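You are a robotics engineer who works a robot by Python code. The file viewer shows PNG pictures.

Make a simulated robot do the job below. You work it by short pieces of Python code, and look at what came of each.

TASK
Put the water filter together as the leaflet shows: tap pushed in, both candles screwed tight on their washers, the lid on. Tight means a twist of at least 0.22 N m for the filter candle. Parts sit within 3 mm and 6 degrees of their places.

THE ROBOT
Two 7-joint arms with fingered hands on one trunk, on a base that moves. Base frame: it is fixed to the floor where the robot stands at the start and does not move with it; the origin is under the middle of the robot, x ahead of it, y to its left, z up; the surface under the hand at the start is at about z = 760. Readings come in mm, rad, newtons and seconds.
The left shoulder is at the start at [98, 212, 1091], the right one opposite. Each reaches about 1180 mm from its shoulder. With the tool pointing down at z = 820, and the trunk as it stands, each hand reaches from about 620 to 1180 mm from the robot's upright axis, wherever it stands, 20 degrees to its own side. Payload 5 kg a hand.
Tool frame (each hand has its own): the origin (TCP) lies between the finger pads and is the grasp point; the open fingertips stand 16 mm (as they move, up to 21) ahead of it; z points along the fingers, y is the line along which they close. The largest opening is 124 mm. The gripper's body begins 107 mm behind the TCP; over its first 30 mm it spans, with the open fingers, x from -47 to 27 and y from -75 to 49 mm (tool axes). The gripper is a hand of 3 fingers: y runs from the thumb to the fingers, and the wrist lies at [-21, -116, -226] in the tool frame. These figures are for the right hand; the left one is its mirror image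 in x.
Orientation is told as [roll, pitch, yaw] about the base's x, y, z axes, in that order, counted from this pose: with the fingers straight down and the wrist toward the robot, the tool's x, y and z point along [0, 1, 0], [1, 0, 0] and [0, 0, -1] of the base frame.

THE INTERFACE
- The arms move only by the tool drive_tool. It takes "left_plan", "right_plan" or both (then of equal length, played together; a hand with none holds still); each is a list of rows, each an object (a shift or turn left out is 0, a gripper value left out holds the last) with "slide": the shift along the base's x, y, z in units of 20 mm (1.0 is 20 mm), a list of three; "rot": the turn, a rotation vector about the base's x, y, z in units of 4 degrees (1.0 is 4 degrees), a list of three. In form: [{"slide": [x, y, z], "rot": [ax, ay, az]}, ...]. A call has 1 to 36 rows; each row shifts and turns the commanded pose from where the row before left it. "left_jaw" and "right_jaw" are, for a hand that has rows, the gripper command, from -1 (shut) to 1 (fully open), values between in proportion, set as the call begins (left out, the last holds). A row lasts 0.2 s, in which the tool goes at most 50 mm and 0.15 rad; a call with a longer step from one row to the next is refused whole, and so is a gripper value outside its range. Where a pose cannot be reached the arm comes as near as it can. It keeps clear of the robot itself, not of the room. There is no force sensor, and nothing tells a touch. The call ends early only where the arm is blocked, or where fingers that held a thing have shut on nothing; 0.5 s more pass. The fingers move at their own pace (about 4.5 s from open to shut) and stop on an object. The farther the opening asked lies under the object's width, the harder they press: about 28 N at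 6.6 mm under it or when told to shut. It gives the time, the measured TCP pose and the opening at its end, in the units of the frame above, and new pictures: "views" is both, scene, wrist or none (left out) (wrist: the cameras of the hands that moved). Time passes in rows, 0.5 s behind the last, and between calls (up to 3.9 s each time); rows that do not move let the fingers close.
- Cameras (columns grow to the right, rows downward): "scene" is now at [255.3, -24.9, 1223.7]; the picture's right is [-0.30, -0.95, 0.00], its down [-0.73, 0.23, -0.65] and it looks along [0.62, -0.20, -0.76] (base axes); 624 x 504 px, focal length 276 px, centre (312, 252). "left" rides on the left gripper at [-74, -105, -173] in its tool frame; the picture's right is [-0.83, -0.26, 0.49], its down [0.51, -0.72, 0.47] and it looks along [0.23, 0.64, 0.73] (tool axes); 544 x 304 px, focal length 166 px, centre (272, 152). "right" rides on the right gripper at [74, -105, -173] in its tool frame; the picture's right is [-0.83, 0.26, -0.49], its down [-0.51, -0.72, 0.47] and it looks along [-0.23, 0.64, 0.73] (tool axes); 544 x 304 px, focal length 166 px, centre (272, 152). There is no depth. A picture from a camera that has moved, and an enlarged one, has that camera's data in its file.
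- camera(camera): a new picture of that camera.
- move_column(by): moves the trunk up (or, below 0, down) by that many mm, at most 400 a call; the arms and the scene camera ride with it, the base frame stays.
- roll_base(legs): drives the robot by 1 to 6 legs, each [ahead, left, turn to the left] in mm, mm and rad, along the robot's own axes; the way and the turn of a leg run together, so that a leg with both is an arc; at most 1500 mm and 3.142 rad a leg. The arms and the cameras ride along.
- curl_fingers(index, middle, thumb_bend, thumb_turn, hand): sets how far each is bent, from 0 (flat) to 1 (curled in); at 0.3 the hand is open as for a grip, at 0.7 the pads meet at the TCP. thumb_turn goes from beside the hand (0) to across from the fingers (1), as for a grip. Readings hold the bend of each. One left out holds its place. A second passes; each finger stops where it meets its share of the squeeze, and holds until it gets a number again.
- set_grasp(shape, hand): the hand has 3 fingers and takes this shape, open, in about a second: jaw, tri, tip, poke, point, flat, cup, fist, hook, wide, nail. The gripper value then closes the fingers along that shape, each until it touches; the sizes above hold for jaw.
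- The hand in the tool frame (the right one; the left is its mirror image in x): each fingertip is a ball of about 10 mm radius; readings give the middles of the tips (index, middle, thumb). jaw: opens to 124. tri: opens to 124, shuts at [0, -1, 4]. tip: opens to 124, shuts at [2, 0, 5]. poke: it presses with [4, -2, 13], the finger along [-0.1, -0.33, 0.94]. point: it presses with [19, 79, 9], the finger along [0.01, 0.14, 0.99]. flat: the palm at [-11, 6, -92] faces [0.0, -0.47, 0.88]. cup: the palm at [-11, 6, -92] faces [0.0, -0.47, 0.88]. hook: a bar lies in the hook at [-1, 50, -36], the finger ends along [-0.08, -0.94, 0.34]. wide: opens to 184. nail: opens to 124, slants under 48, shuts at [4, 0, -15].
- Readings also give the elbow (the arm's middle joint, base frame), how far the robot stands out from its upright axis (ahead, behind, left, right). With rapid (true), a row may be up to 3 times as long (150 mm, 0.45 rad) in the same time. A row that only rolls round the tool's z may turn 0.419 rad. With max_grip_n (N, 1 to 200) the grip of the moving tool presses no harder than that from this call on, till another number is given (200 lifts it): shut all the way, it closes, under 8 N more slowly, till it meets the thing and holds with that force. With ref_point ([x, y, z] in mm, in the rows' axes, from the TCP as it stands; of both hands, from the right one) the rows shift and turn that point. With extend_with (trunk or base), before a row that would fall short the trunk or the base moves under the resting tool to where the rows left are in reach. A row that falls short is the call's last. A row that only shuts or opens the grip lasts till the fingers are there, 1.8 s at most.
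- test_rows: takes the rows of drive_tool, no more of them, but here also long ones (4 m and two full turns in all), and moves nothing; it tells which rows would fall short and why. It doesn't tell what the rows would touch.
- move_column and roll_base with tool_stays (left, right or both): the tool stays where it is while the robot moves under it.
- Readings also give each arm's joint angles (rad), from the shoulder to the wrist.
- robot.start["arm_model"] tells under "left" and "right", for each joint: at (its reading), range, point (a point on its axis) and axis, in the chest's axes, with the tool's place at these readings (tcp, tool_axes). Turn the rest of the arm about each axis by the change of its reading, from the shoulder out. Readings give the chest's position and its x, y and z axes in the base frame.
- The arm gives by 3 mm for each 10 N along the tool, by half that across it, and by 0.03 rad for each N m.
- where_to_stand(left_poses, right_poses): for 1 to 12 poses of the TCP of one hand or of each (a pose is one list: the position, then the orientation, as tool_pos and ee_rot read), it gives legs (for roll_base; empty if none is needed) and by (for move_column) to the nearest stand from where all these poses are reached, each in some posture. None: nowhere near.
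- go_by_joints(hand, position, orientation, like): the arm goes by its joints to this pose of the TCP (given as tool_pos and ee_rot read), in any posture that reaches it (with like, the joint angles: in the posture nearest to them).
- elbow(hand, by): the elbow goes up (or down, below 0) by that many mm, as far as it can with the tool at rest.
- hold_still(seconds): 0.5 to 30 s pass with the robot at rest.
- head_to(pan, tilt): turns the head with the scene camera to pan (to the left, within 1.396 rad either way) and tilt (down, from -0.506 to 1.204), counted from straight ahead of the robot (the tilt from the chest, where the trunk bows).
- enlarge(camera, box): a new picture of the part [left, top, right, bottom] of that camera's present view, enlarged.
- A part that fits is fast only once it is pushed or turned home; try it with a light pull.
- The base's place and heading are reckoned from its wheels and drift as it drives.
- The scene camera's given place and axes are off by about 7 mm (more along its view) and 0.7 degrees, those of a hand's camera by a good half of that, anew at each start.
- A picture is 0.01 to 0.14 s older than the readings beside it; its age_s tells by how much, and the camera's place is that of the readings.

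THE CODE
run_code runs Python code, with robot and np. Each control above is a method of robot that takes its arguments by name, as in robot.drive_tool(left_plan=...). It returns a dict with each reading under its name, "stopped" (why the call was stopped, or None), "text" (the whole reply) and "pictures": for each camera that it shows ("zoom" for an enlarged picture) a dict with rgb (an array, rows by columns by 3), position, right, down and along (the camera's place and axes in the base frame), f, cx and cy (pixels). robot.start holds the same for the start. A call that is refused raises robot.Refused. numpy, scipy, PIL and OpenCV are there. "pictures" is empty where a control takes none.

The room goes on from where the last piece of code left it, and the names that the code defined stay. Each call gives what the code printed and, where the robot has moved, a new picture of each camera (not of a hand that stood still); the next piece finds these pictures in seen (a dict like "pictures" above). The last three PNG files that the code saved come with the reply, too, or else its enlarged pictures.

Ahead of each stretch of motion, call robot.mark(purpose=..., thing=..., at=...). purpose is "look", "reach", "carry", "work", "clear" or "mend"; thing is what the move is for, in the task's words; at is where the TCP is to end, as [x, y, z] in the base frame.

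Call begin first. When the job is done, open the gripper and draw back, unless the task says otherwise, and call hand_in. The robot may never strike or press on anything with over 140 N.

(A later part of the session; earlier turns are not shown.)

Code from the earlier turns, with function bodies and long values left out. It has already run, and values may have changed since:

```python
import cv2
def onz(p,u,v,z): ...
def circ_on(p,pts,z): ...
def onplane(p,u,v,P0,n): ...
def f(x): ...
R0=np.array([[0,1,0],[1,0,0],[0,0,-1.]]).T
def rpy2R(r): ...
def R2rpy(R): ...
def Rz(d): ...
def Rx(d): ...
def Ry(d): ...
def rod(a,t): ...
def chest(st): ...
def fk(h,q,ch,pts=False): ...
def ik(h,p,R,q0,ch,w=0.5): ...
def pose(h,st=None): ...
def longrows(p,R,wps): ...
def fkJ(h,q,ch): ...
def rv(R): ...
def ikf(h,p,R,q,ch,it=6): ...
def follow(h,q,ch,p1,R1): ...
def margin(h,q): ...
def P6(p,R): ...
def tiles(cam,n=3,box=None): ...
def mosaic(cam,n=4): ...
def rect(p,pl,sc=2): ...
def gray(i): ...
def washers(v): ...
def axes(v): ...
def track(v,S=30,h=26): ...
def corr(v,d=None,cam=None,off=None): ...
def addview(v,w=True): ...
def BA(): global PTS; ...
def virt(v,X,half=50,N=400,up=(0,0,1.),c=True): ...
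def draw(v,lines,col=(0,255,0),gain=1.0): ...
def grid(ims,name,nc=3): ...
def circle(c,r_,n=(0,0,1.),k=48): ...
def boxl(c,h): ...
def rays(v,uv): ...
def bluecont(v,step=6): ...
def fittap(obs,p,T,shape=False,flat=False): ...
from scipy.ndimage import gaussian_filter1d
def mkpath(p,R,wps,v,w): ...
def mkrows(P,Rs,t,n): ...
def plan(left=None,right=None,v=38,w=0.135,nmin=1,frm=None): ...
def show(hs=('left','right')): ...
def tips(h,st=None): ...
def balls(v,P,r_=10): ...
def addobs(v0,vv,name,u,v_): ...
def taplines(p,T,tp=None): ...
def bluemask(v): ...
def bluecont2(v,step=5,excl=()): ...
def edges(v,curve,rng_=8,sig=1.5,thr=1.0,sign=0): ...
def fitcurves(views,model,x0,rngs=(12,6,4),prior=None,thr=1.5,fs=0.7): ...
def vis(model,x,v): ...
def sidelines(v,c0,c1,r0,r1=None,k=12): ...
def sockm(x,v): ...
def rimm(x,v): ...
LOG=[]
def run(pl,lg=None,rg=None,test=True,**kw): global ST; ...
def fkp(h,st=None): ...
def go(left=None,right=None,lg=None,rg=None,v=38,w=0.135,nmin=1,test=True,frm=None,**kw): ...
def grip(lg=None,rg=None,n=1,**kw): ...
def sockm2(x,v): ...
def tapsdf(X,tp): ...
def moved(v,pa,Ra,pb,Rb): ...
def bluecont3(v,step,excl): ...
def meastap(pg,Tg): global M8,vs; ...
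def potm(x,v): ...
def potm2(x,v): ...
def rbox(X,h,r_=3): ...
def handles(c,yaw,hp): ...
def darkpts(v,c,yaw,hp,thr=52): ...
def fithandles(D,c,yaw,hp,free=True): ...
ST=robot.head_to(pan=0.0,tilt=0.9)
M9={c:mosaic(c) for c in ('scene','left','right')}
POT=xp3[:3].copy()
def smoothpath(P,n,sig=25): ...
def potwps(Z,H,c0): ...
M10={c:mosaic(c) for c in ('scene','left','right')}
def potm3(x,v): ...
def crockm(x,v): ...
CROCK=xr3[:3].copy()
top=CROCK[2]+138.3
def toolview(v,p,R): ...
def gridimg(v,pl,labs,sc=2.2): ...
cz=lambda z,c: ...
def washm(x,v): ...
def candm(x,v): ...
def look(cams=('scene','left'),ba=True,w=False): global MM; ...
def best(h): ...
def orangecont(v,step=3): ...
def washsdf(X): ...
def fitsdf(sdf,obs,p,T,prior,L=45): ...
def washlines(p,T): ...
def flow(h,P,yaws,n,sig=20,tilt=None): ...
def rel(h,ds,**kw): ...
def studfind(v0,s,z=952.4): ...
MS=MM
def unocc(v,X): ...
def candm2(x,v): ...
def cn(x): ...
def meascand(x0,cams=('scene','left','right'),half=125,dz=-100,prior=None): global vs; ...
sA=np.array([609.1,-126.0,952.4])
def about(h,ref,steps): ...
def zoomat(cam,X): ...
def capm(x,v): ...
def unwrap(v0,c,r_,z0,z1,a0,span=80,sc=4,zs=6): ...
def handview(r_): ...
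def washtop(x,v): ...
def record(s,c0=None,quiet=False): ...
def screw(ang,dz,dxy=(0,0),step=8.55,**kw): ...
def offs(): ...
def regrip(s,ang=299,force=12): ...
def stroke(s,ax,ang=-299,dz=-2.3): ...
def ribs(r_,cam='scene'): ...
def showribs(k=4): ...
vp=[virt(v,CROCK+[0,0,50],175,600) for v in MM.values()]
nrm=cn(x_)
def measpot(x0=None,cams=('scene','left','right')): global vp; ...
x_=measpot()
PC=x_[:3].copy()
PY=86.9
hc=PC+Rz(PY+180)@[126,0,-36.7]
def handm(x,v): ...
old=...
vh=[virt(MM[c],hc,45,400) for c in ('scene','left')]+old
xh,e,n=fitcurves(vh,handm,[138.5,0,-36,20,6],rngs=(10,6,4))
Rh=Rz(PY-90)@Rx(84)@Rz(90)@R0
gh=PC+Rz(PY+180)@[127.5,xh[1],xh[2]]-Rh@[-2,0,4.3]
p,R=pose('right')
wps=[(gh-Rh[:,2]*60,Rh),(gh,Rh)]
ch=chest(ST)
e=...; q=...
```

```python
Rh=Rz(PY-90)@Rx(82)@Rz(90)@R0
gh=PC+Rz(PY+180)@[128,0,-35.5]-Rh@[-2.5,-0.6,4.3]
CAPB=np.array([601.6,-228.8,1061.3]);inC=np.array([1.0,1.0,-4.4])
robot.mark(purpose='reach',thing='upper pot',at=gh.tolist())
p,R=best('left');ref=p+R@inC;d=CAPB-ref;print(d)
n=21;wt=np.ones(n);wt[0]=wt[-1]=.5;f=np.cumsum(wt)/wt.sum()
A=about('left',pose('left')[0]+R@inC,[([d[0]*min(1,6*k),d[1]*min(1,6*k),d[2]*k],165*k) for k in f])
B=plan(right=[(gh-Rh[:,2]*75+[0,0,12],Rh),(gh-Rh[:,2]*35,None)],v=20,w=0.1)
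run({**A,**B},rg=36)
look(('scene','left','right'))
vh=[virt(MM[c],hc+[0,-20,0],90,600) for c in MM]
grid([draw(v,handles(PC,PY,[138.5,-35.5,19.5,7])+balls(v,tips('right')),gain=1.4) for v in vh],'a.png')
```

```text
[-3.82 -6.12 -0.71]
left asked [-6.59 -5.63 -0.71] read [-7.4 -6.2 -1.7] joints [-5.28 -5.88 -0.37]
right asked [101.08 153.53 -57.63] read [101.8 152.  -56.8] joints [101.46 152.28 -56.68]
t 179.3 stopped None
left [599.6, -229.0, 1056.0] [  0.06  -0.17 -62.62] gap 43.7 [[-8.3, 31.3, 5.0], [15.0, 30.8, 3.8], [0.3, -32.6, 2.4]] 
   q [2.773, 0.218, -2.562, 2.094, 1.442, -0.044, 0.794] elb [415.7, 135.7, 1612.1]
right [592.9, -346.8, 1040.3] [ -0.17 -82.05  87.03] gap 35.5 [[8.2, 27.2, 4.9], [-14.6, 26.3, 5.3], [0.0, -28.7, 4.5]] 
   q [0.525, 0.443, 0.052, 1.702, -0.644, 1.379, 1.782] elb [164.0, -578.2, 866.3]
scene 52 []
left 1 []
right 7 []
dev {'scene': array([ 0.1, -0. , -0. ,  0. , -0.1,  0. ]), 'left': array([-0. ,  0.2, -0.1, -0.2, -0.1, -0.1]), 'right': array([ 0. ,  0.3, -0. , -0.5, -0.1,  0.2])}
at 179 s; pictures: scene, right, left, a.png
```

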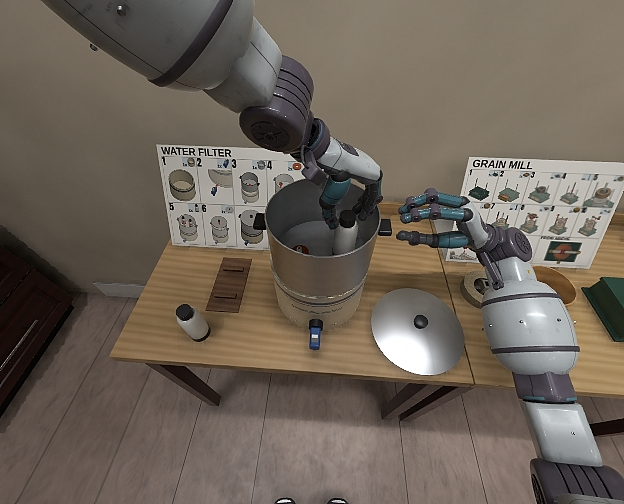

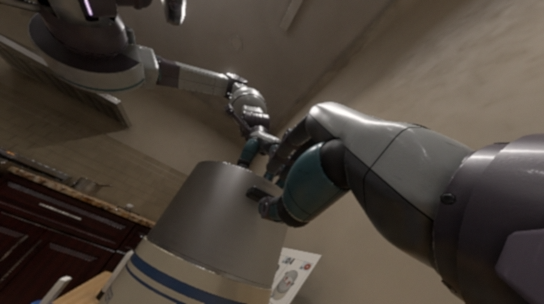

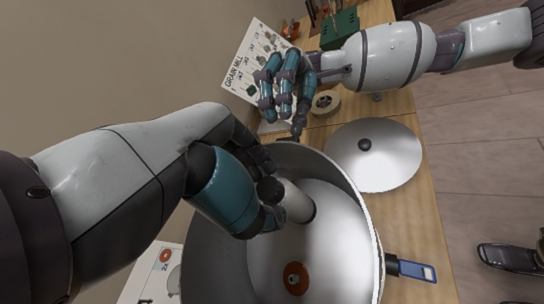

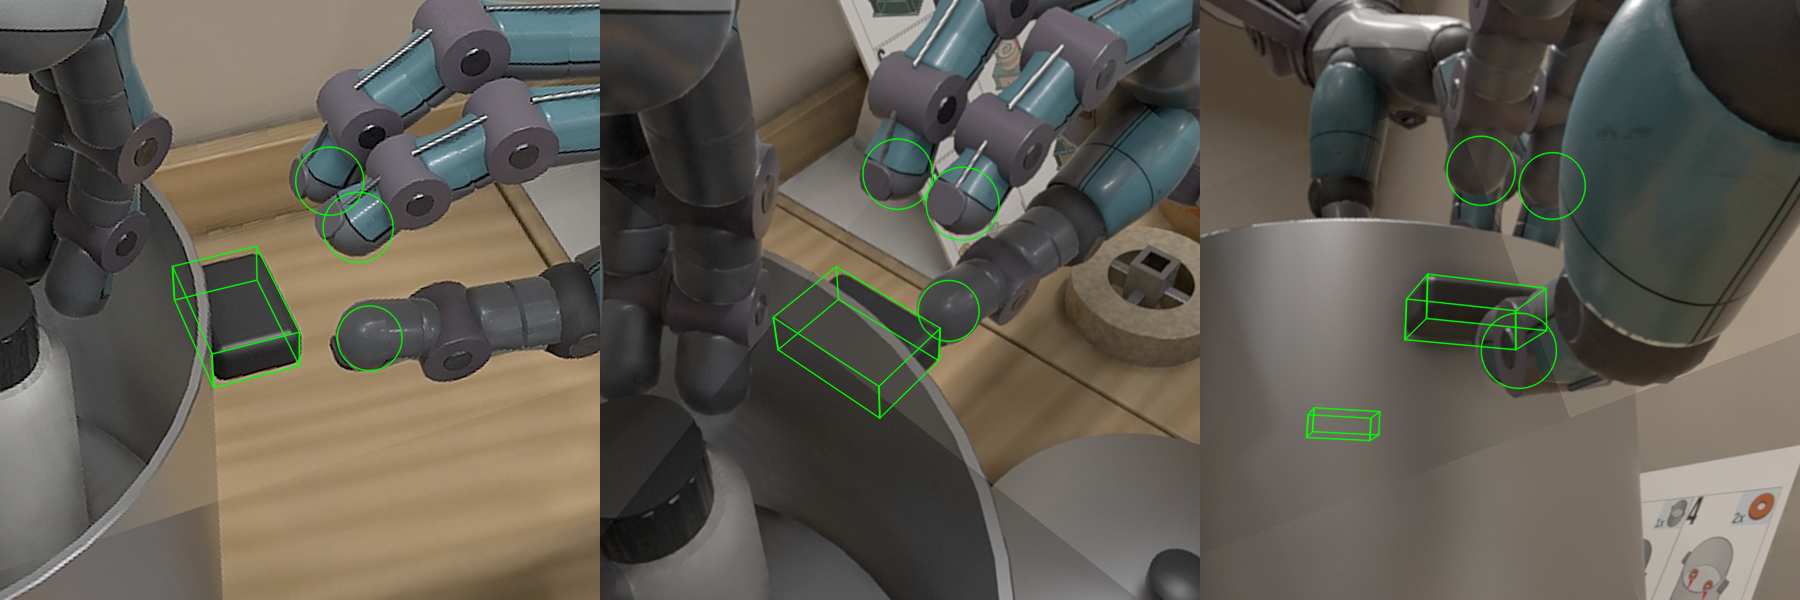

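```python
d=gh-best('right')[0]
rel('right',[d*k for k in (.25,.33,.27,.15)])
print((tips('right')-PC)@Rz(PY+180),gh-best('right')[0])
d=gh-best('right')[0]
run({'right_plan':[{'slide':(d*.6/20).tolist()},{}]},rg=0,max_grip_n=200)
print((tips('right')-PC)@Rz(PY+180))
look(('scene','left','right'))
x_=measpot([*PC,0,0],('scene','left'));print(studfind(MM['scene'],sA),studfind(MM['left'],sA))
```

```text
right asked [ 1.26 35.85 -6.35] read [ 0.4 35.6 -5.5] joints [-1.03 35.99 -8.07]
t 180.4 stopped None
right [593.3, -311.2, 1034.8] [ -0.29 -82.16  86.97] gap 35.4 [[8.2, 27.2, 4.9], [-14.6, 26.3, 5.3], [0.0, -28.7, 4.5]] 
   q [0.525, 0.414, 0.005, 1.724, -0.674, 1.337, 1.763] elb [167.3, -565.5, 862.6]
[[124.16 -11.41  -7.83]
 [123.97  11.39  -8.77]
 [132.21  -3.2  -63.15]] [1.58 0.06 0.44]
right asked [0.95 0.03 0.26] read [0.4 1.3 0.7] joints [1.33 0.02 0.72]
t 182.2 stopped None
right [593.7, -309.9, 1035.5] [  0.34 -82.22  86.29] gap 8.7 [[8.6, 12.3, 4.9], [-14.5, 13.9, 3.9], [0.4, -17.5, 3.2]] 
   q [0.527, 0.414, 0.005, 1.723, -0.674, 1.335, 1.763] elb [168.8, -563.6, 861.2]
[[124.87 -11.46 -21.88]
 [125.76  11.64 -20.17]
 [130.63  -3.31 -51.18]]
scene 52 []
left 1 []
right 5 []
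dev {'scene': array([ 0.,  0., -0.,  0., -0.,  0.]), 'left': array([ 0.2,  0.3, -0.1, -0.2,  0.1, -0.2]), 'right': array([-0.5,  0.3, -0. , -0.3, -0.6,  0.5])}
pot [-1.06 -2.34  0.35 -0.06 -0.44] 0.24 bottom [ 0.01 -2.49  0.35]
(array([ 607.09, -129.03,  952.4 ]), 37) (array([ 606.83, -129.1 ,  952.4 ]), 35)
at 182 s; pictures: scene, right, b.png
```

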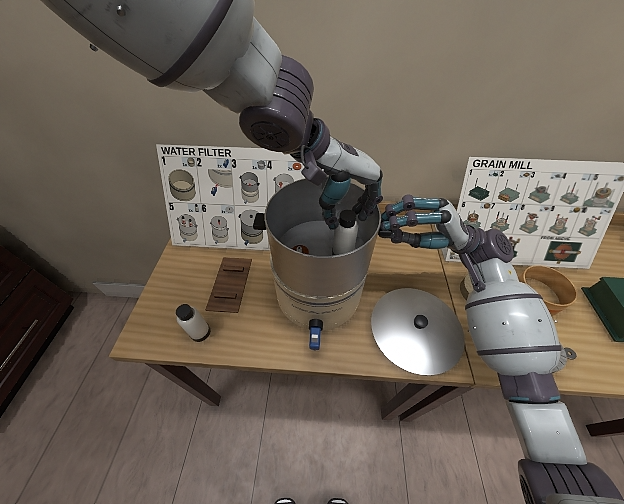

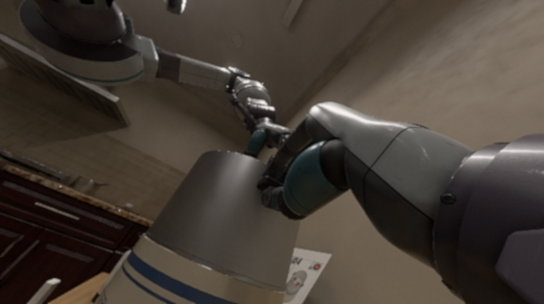

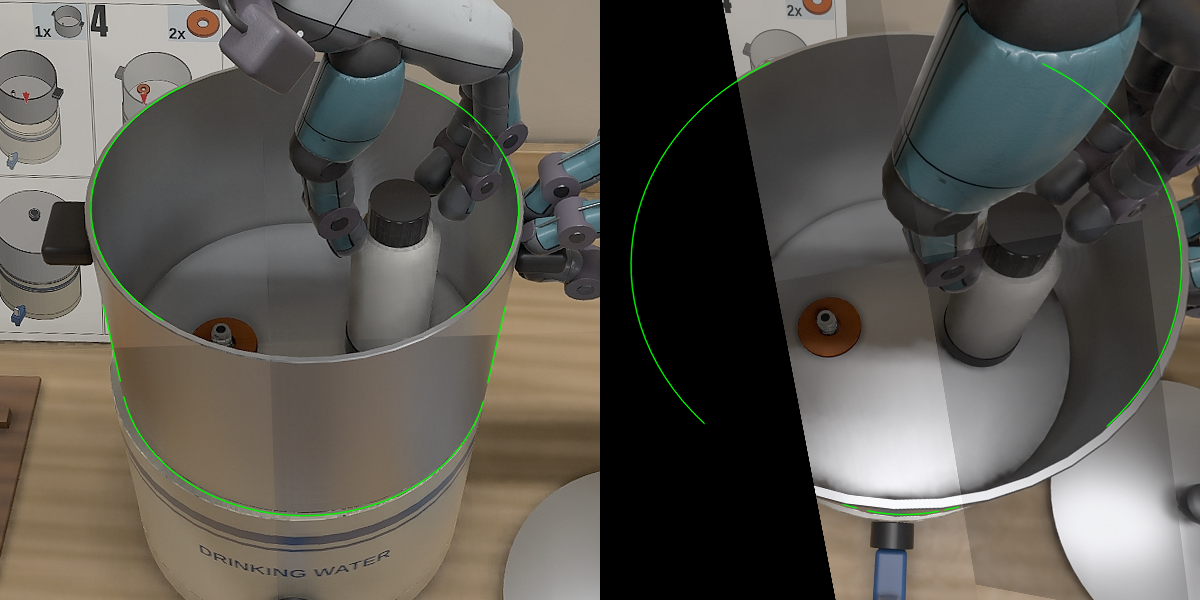

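```python
def stripe(x,v):
    out=[]
    for z in x[2:4]:
        o=circle([x[0],x[1],z],116.2,k=120);out.append((o,((o-[x[0],x[1],z])@(v['position']-[x[0],x[1],z]))>116**2*1.3))
    return out+sidelines(v,np.array([x[0],x[1],895.]),np.array([x[0],x[1],785.]),116,k=30)
for M in (M9['scene'],MS['scene'],MM['scene']):
    print('crock',fitcurves([virt(M,CROCK+[0,0,-40],175,700)],stripe,[*CROCK[:2],912,901],rngs=(4,2,2),prior=[0,0,0.5,0.5]))
robot.mark(purpose='mend',thing='upper pot',at=(pose('right')[0]+[0.6,2.6,0]).tolist())
p,R=best('left');dl=CAPB+[0.5,2.2,0]-(p+R@inC);print(dl)
run({'right_plan':[{'slide':[0.3/20,1.4/20,-0.2/20]}]*2,'left_plan':[{'slide':(dl/40).tolist()}]*2})
look(('scene','left'))
x_=measpot([*PC,0,0],('scene','left'));print(studfind(MM['scene'],sA),studfind(MM['left'],sA))
xk=meascand([602,-227,1061.3,0,0],('scene','left'))
```

```text
crock (array([ 604.54, -176.07,  912.25,  902.38]), 0.22, 151)
crock (array([ 604.67, -176.09,  912.11,  902.24]), 0.22, 154)
crock (array([ 604.77, -176.11,  911.99,  902.14]), 0.19, 156)
[1.12 3.1  1.11]
left asked [1.12 3.1  1.11] read [2.  3.1 2.4] joints [0.54 4.18 1.47]
right asked [ 0.6  2.8 -0.4] read [ 0.5  0.5 -0.3] joints [ 0.53  0.61 -0.82]
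t 183.6 stopped None
right [594.2, -309.4, 1035.2] [  0.57 -82.39  86.29] gap 8.6 [[8.6, 12.3, 4.9], [-14.5, 13.9, 3.9], [0.6, -16.0, 4.0]] 
   q [0.529, 0.412, 0.003, 1.721, -0.674, 1.335, 1.761] elb [168.8, -564.8, 862.1]
left [601.6, -225.9, 1058.3] [  0.11  -0.17 -62.62] gap 43.7 [[-8.3, 31.3, 5.0], [15.0, 30.8, 3.8], [0.3, -32.6, 2.4]] 
   q [2.77, 0.239, -2.553, 2.096, 1.593, -0.059, 0.627] elb [414.2, 147.3, 1611.7]
scene 52 []
left 2 []
dev {'scene': array([ 0. , -0. ,  0. , -0. , -0. ,  0.1]), 'left': array([-0.6, -0.5,  0.2,  0.7, -0.4,  0.7])}
pot [-1.35 -1.9   0.83 -0.01 -0.33] 0.32 bottom [-0.56 -1.92  0.83]
(array([ 607.05, -128.54,  952.4 ]), 37) (array([ 605.84, -128.81,  952.4 ]), 31)
candle [ 598.63 -228.25 1063.36    0.27   -0.49] 0.59 in hand [-3.7   0.74 -5.07] bottom [ 599.67 -227.67  940.77]
at 184 s; pictures: scene, left, b.png, a.png
```

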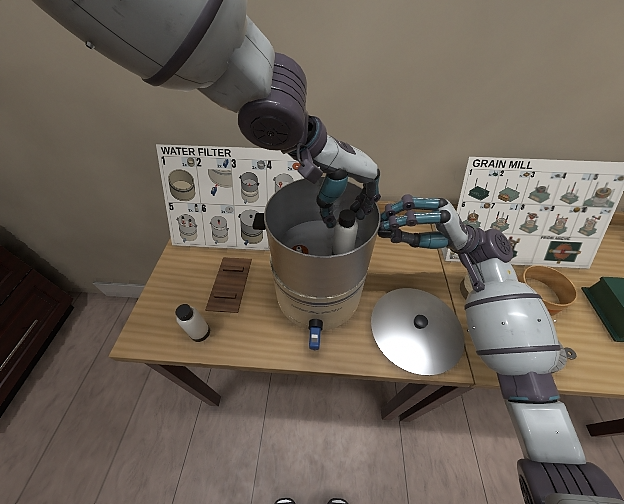

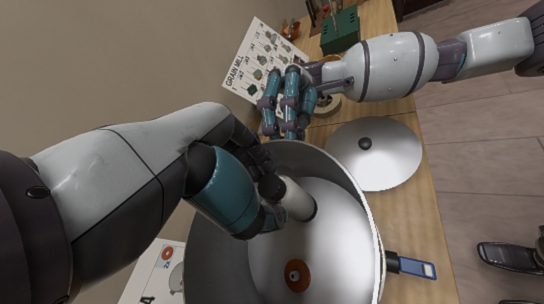

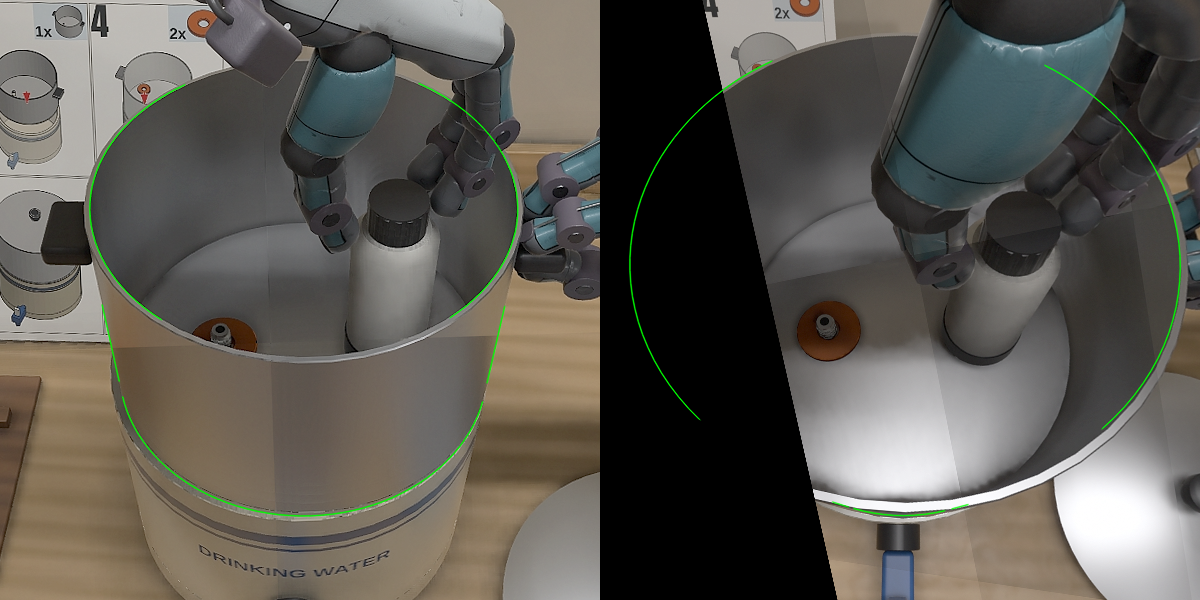

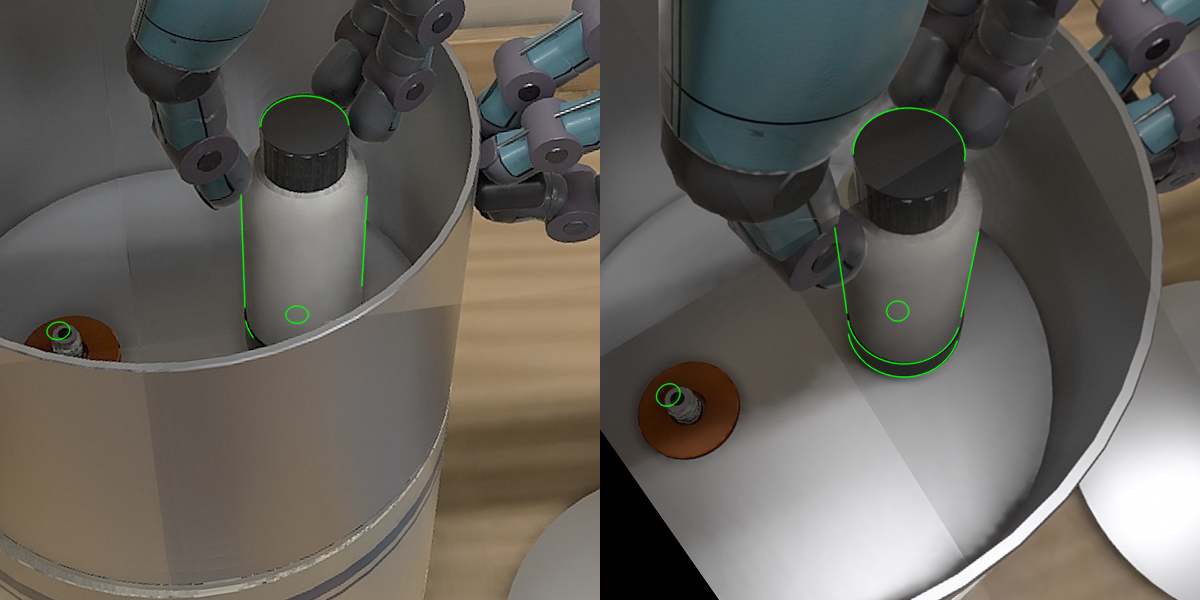

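```python
rel('right',[[0.2,1.2,0.3]]*2)
look(('scene','left'))
x_=measpot([*PC,0,0],('scene','left'));print(studfind(MM['scene'],sA),studfind(MM['left'],sA))
print('crock',fitcurves([virt(MM['scene'],CROCK+[0,0,-40],175,700)],stripe,[*CROCK[:2],912,901],rngs=(4,2,2),prior=[0,0,0.5,0.5]))
xk=meascand([601,-227,1061.3,0,0],('scene','left'),prior=[0,0,30,0,0])
```

```text
right asked [0.4 2.4 0.6] read [ 1.4  1.  -1.5] joints [1.37 1.06 2.01]
t 184.3 stopped None
right [595.6, -308.4, 1033.7] [  0.29 -82.45  86.4 ] gap 8.6 [[8.6, 12.3, 4.9], [-14.5, 13.9, 3.9], [0.6, -16.0, 4.0]] 
   q [0.531, 0.41, 0.002, 1.721, -0.675, 1.333, 1.761] elb [168.2, -560.0, 859.5]
scene 51 []
left 2 []
dev {'scene': array([ 0.1,  0. , -0.1, -0. , -0. ,  0. ]), 'left': array([-0.6, -0.5,  0.2,  0.7, -0.4,  0.6])}
pot [-1.03 -0.51  0.69  0.   -0.33] 0.26 bottom [-0.24 -0.5   0.69]
(array([ 607.18, -127.13,  952.4 ]), 42) (array([ 606.02, -127.37,  952.4 ]), 27)
crock (array([ 604.67, -175.99,  911.98,  902.07]), 0.22, 155)
candle [ 600.62 -227.72 1061.31    0.6     0.06] 0.74 in hand [-1.51  1.04 -2.91] bottom [ 600.49 -226.42  938.71]
at 184 s; pictures: scene, b.png, a.png
```

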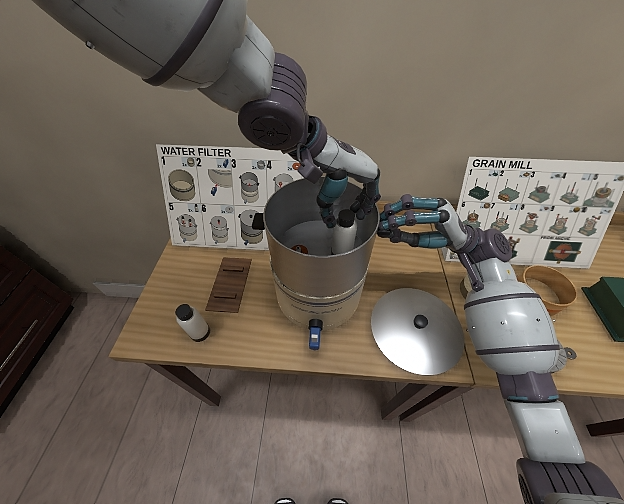

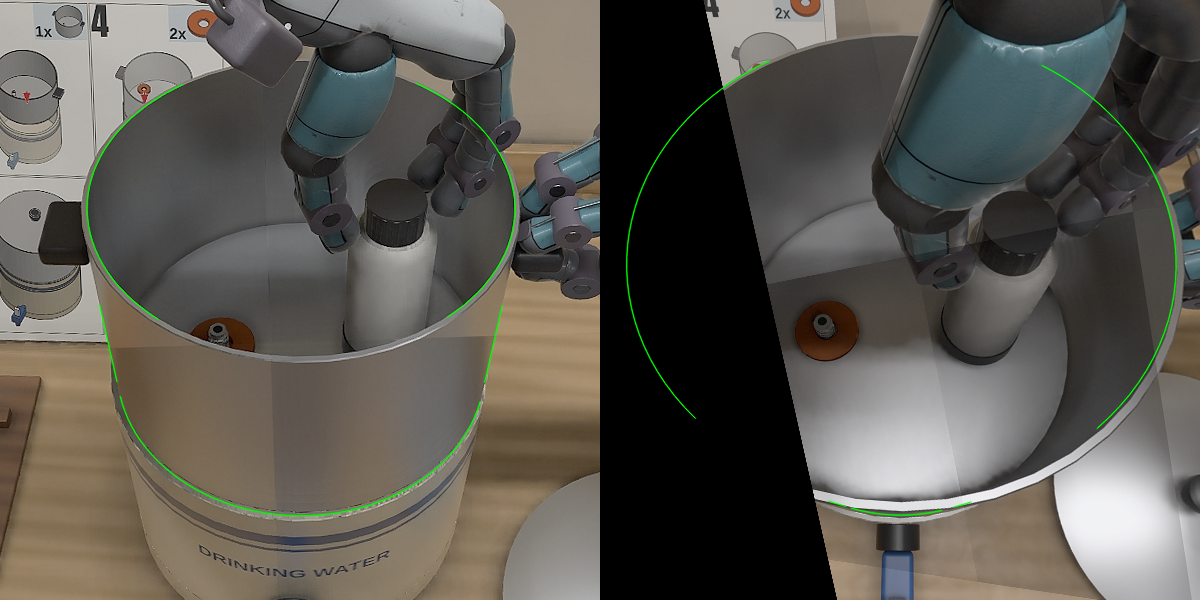

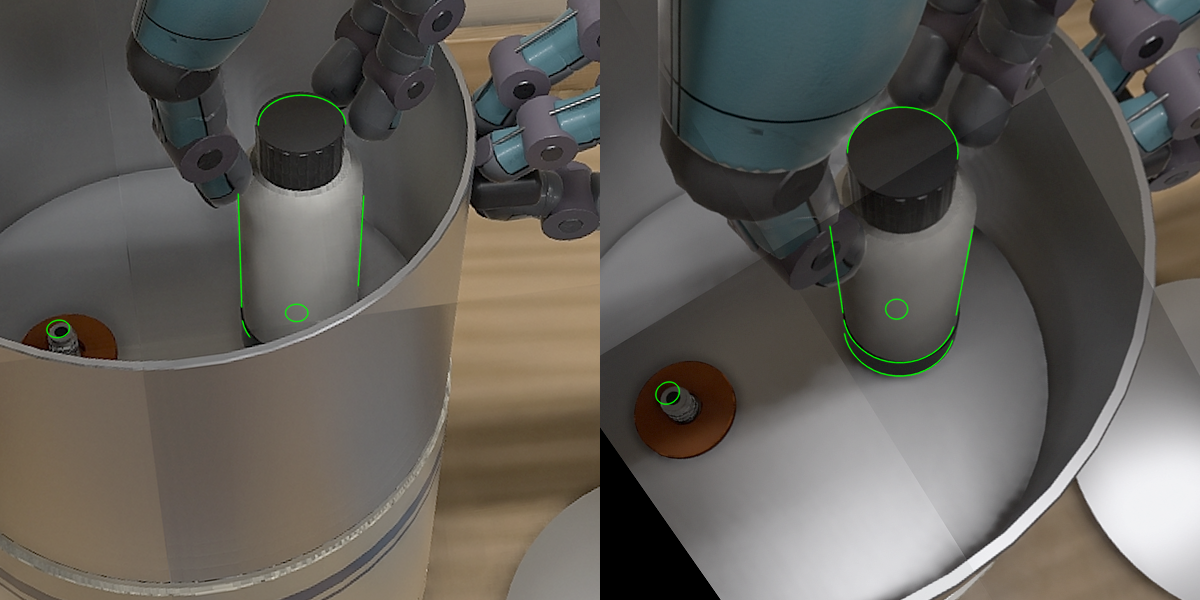

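```python
p,R=pose('left');d=R@[-2.0,0,1.2]
robot.mark(purpose='work',thing='filter candle',at=(p+d).tolist())
run({'left_plan':[{'slide':(d/20).tolist()},{}],'right_plan':[{'slide':[0,-1.2/20,0]},{}]},lg=0,max_grip_n=200)
if ST['left_finger_gap']>28: grip(lg=0)
TR=[]
def phase(c0):
    z=zoomat('scene',c0-[0,0,14]);zl=zoomat('left',c0-[0,0,14]);v=virt(z,c0-[0,0,8],36,500)
    x,e,n=fitcurves([v],capm,c0,rngs=(14,6,4),thr=.5,prior=[0,0,100])
    r_=dict(st=ST,zs={'scene':z,'left':zl},cap=x,yaw=np.degrees(ST['left_ee_rot'][2]))
    im=unwrap(z,x,16.3,-0.6,-2.4,170,50,4,8).mean(2).max(0);im=im-gaussian_filter1d(im,40);a=np.radians(170+np.arange(-50,50,.25));w=np.hanning(len(a))
    F=(im*w*np.exp(16j*a)).sum();r_['ph']=np.degrees(np.angle(F))/16;r_['v']=v;TR.append(r_)
    print('cap',x,'rib phase',round(r_['ph'],1),'amp',round(abs(F)),'yaw read',round(r_['yaw'],2),'yaw joints',round(np.degrees(R2rpy(fkp('left')[1])[2]),2))
    grid([draw(t['v'],[],gain=2) for t in TR[-3:]]+[cv2.resize(draw(handview(t),[],gain=2.2),(500,500)) for t in TR[-3:]],'a.png',len(TR[-3:]));return x
CAPB=phase(np.array([601.4,-227.2,1061.3]))
def twist(ang):
    p,R=pose('left');n=max(2,int(np.ceil(abs(ang)/4)))
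    run(about('left',p+R@inC,[([0,0,0],ang*(k+1)/n) for k in range(n)]))
twist(-8);phase(CAPB)
```

```text
left asked [-1.77 -0.92 -1.21] read [-1.5  0.5 -0.2] joints [-0.74 -2.36 -0.78]
right asked [ 0.  -1.2  0. ] read [-0.1  0.   0. ] joints [ 0.86 -1.88  0.35]
t 185.1 stopped None
left [600.0, -225.6, 1058.2] [  0.17  -0.17 -62.51] gap 32.0 [[-8.4, 24.5, 5.3], [16.1, 24.1, 3.6], [0.0, -25.5, 3.3]] 
   q [2.751, 0.26, -2.531, 2.098, 1.506, -0.087, 0.702] elb [419.7, 156.7, 1599.7]
right [595.5, -308.4, 1033.7] [  0.29 -82.45  86.4 ] gap 8.6 [[8.6, 12.3, 4.9], [-14.5, 13.9, 3.9], [0.6, -16.0, 4.0]] 
   q [0.531, 0.41, 0.002, 1.719, -0.675, 1.333, 1.759] elb [170.3, -560.7, 859.3]
left asked [0 0 0] read [0.3 0.  0.1] joints [ 0.2   0.63 -0.36]
t 186.3 stopped None
left [600.3, -225.6, 1058.3] [  0.17  -0.17 -62.51] gap 22.9 [[-8.2, 22.5, 4.9], [14.7, 20.2, 4.5], [-0.3, -22.2, 3.0]] 
   q [2.751, 0.26, -2.531, 2.098, 1.503, -0.089, 0.703] elb [419.9, 156.9, 1603.1]
cap [ 602.56 -227.21 1061.3 ] rib phase -4.6 amp 3629 yaw read -62.51 yaw joints -62.64
left asked [0.07 0.18 0.  ] read [0.9 0.7 0.2] joints [-0.02  1.86  0.79]
t 187.2 stopped None
left [601.2, -224.9, 1058.5] [  0.06  -0.23 -70.24] gap 21.9 [[-8.2, 22.5, 4.9], [15.6, 17.8, 4.2], [-3.0, -20.9, 3.2]] 
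   q [2.601, 0.422, -2.349, 2.061, 1.841, -0.281, 0.145] elb [444.9, 227.1, 1537.4]
cap [ 602.59 -226.74 1061.3 ] rib phase -5.9 amp 4904 yaw read -70.24 yaw joints -70.18
at 187 s; pictures: scene, left, a.png
```

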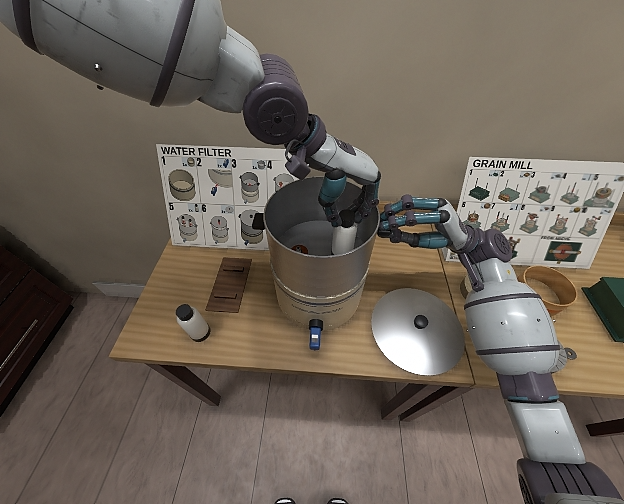

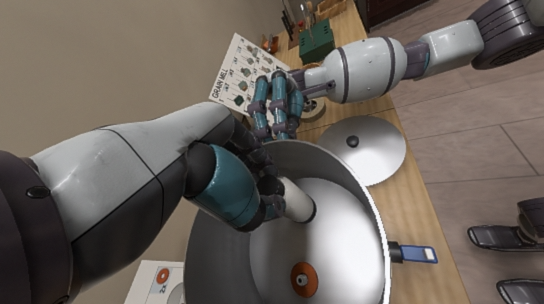

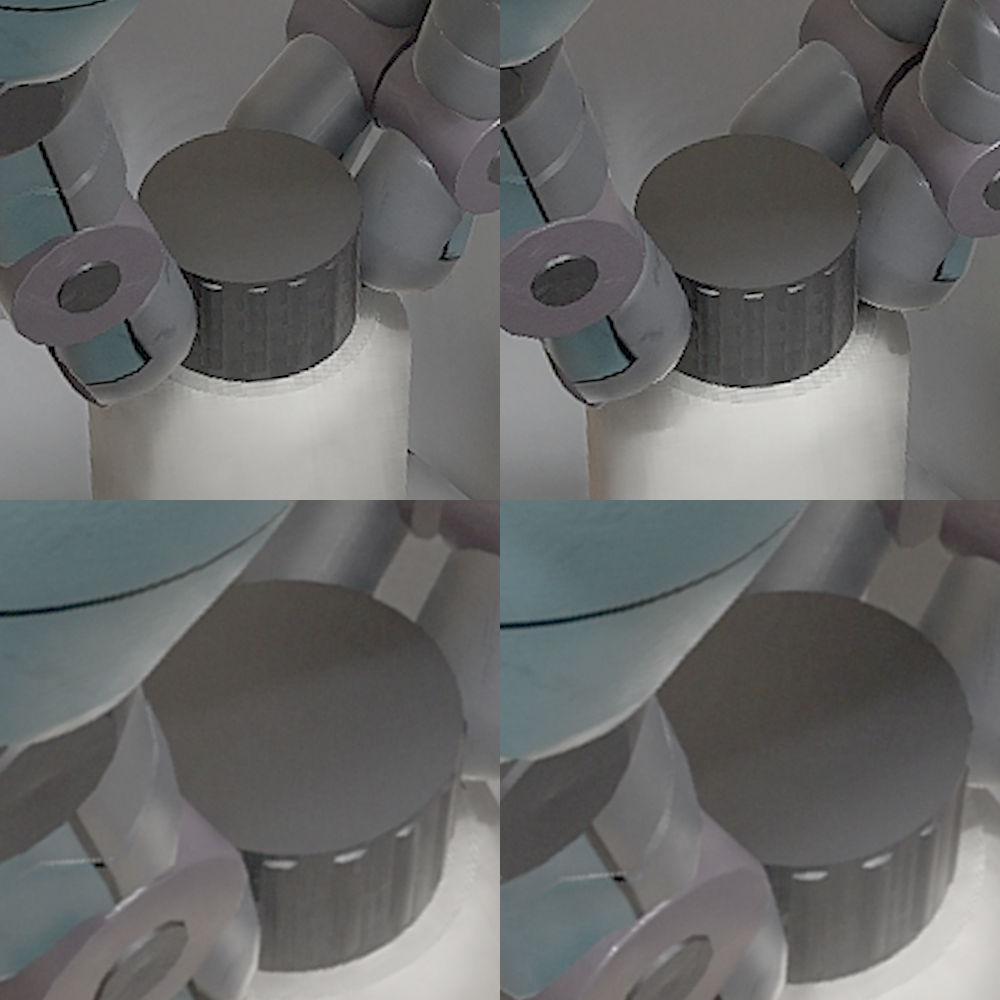

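```python
twist(-8);phase(CAPB)
```

```text
left asked [0.09 0.17 0.  ] read [ 0.6 -1.3 -1.4] joints [ 1.95 -0.75 -0.83]
t 188.1 stopped None
left [601.8, -226.2, 1057.1] [  0.23   0.11 -78.09] gap 21.5 [[-8.2, 22.5, 4.9], [16.0, 17.2, 4.0], [-5.3, -20.9, 3.2]] 
   q [2.471, 0.506, -2.197, 2.018, 1.948, -0.436, -0.141] elb [458.1, 259.5, 1482.7]
cap [ 602.12 -227.07 1061.3 ] rib phase -9.2 amp 4958 yaw read -78.09 yaw joints -78.17
at 188 s; pictures: scene, left, a.png
```

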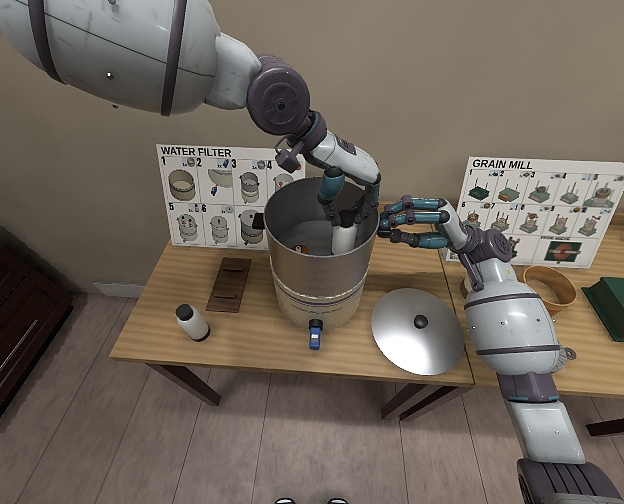

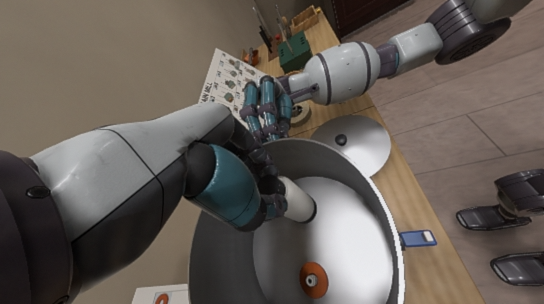

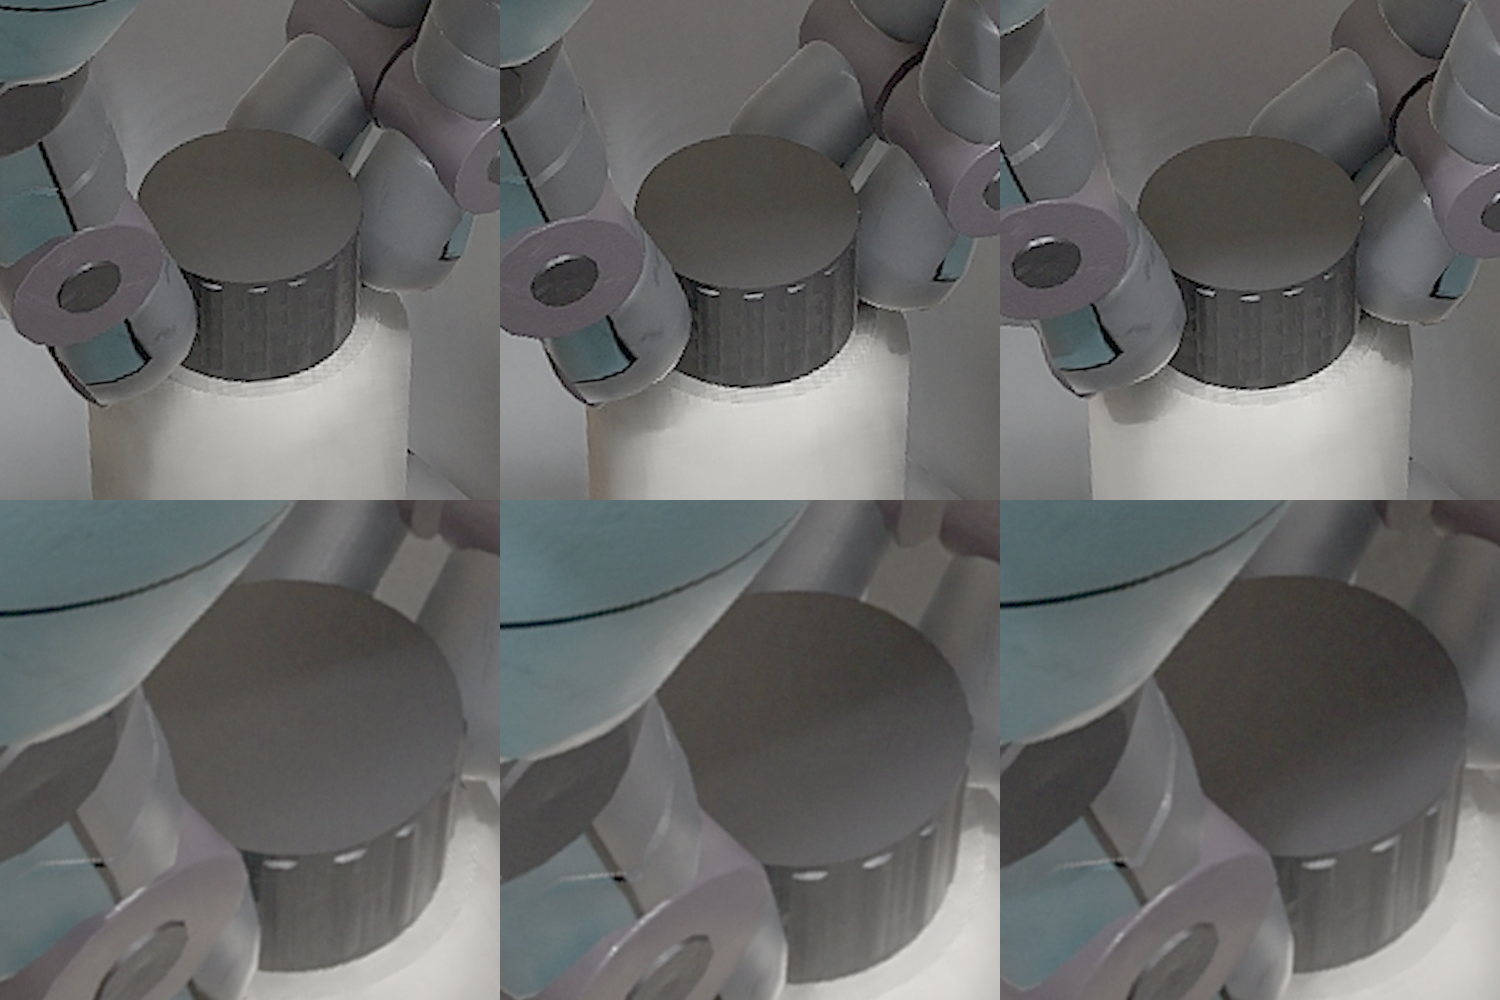

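```python
twist(-8);phase(CAPB)
```

```text
left asked [0.12 0.16 0.  ] read [-2.2 -0.5  0.9] joints [0.14 0.19 0.3 ]
t 189.1 stopped None
left [599.6, -226.7, 1058.0] [  0.4   -0.17 -85.94] gap 20.9 [[-8.8, 21.5, 5.0], [16.0, 17.2, 4.0], [-5.3, -20.9, 3.2]] 
   q [2.372, 0.548, -2.084, 1.977, 2.032, -0.553, -0.372] elb [463.9, 279.3, 1442.7]
cap [ 602.2 -227.  1061.3] rib phase 10.4 amp 4317 yaw read -85.94 yaw joints -85.96
at 189 s; pictures: scene, left, a.png
```

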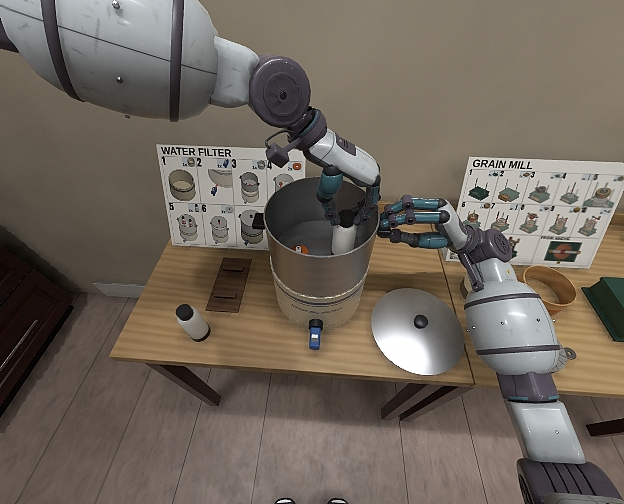

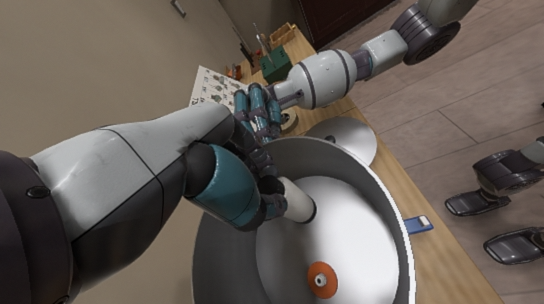

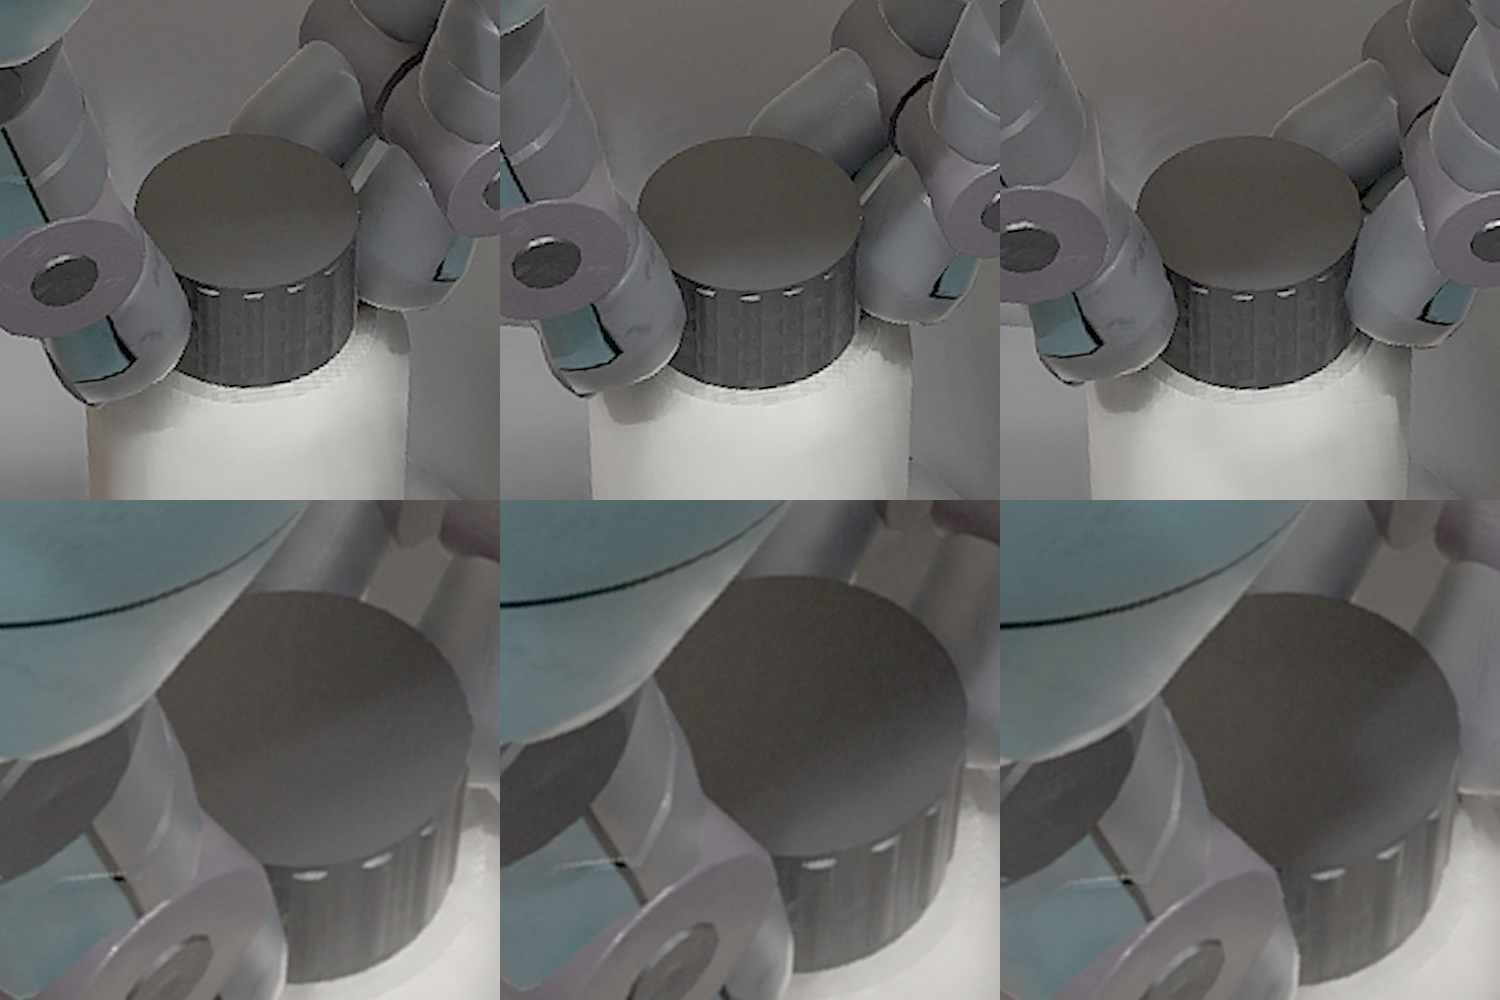

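```python
twist(-8);phase(CAPB)
```

```text
left asked [0.14 0.14 0.  ] read [ 0.7  1.9 -0.8] joints [-1.35  0.76 -0.68]
t 190.0 stopped None
left [600.3, -224.8, 1057.2] [  0.    -0.52 -93.74] gap 21.2 [[-8.0, 22.0, 5.2], [15.1, 17.6, 4.2], [-5.2, -19.5, 3.4]] 
   q [2.299, 0.564, -2.005, 1.936, 2.119, -0.653, -0.579] elb [472.6, 281.8, 1415.7]
cap [ 602.02 -226.73 1061.3 ] rib phase 7.7 amp 3347 yaw read -93.74 yaw joints -93.63
at 190 s; pictures: scene, right, left, a.png
```

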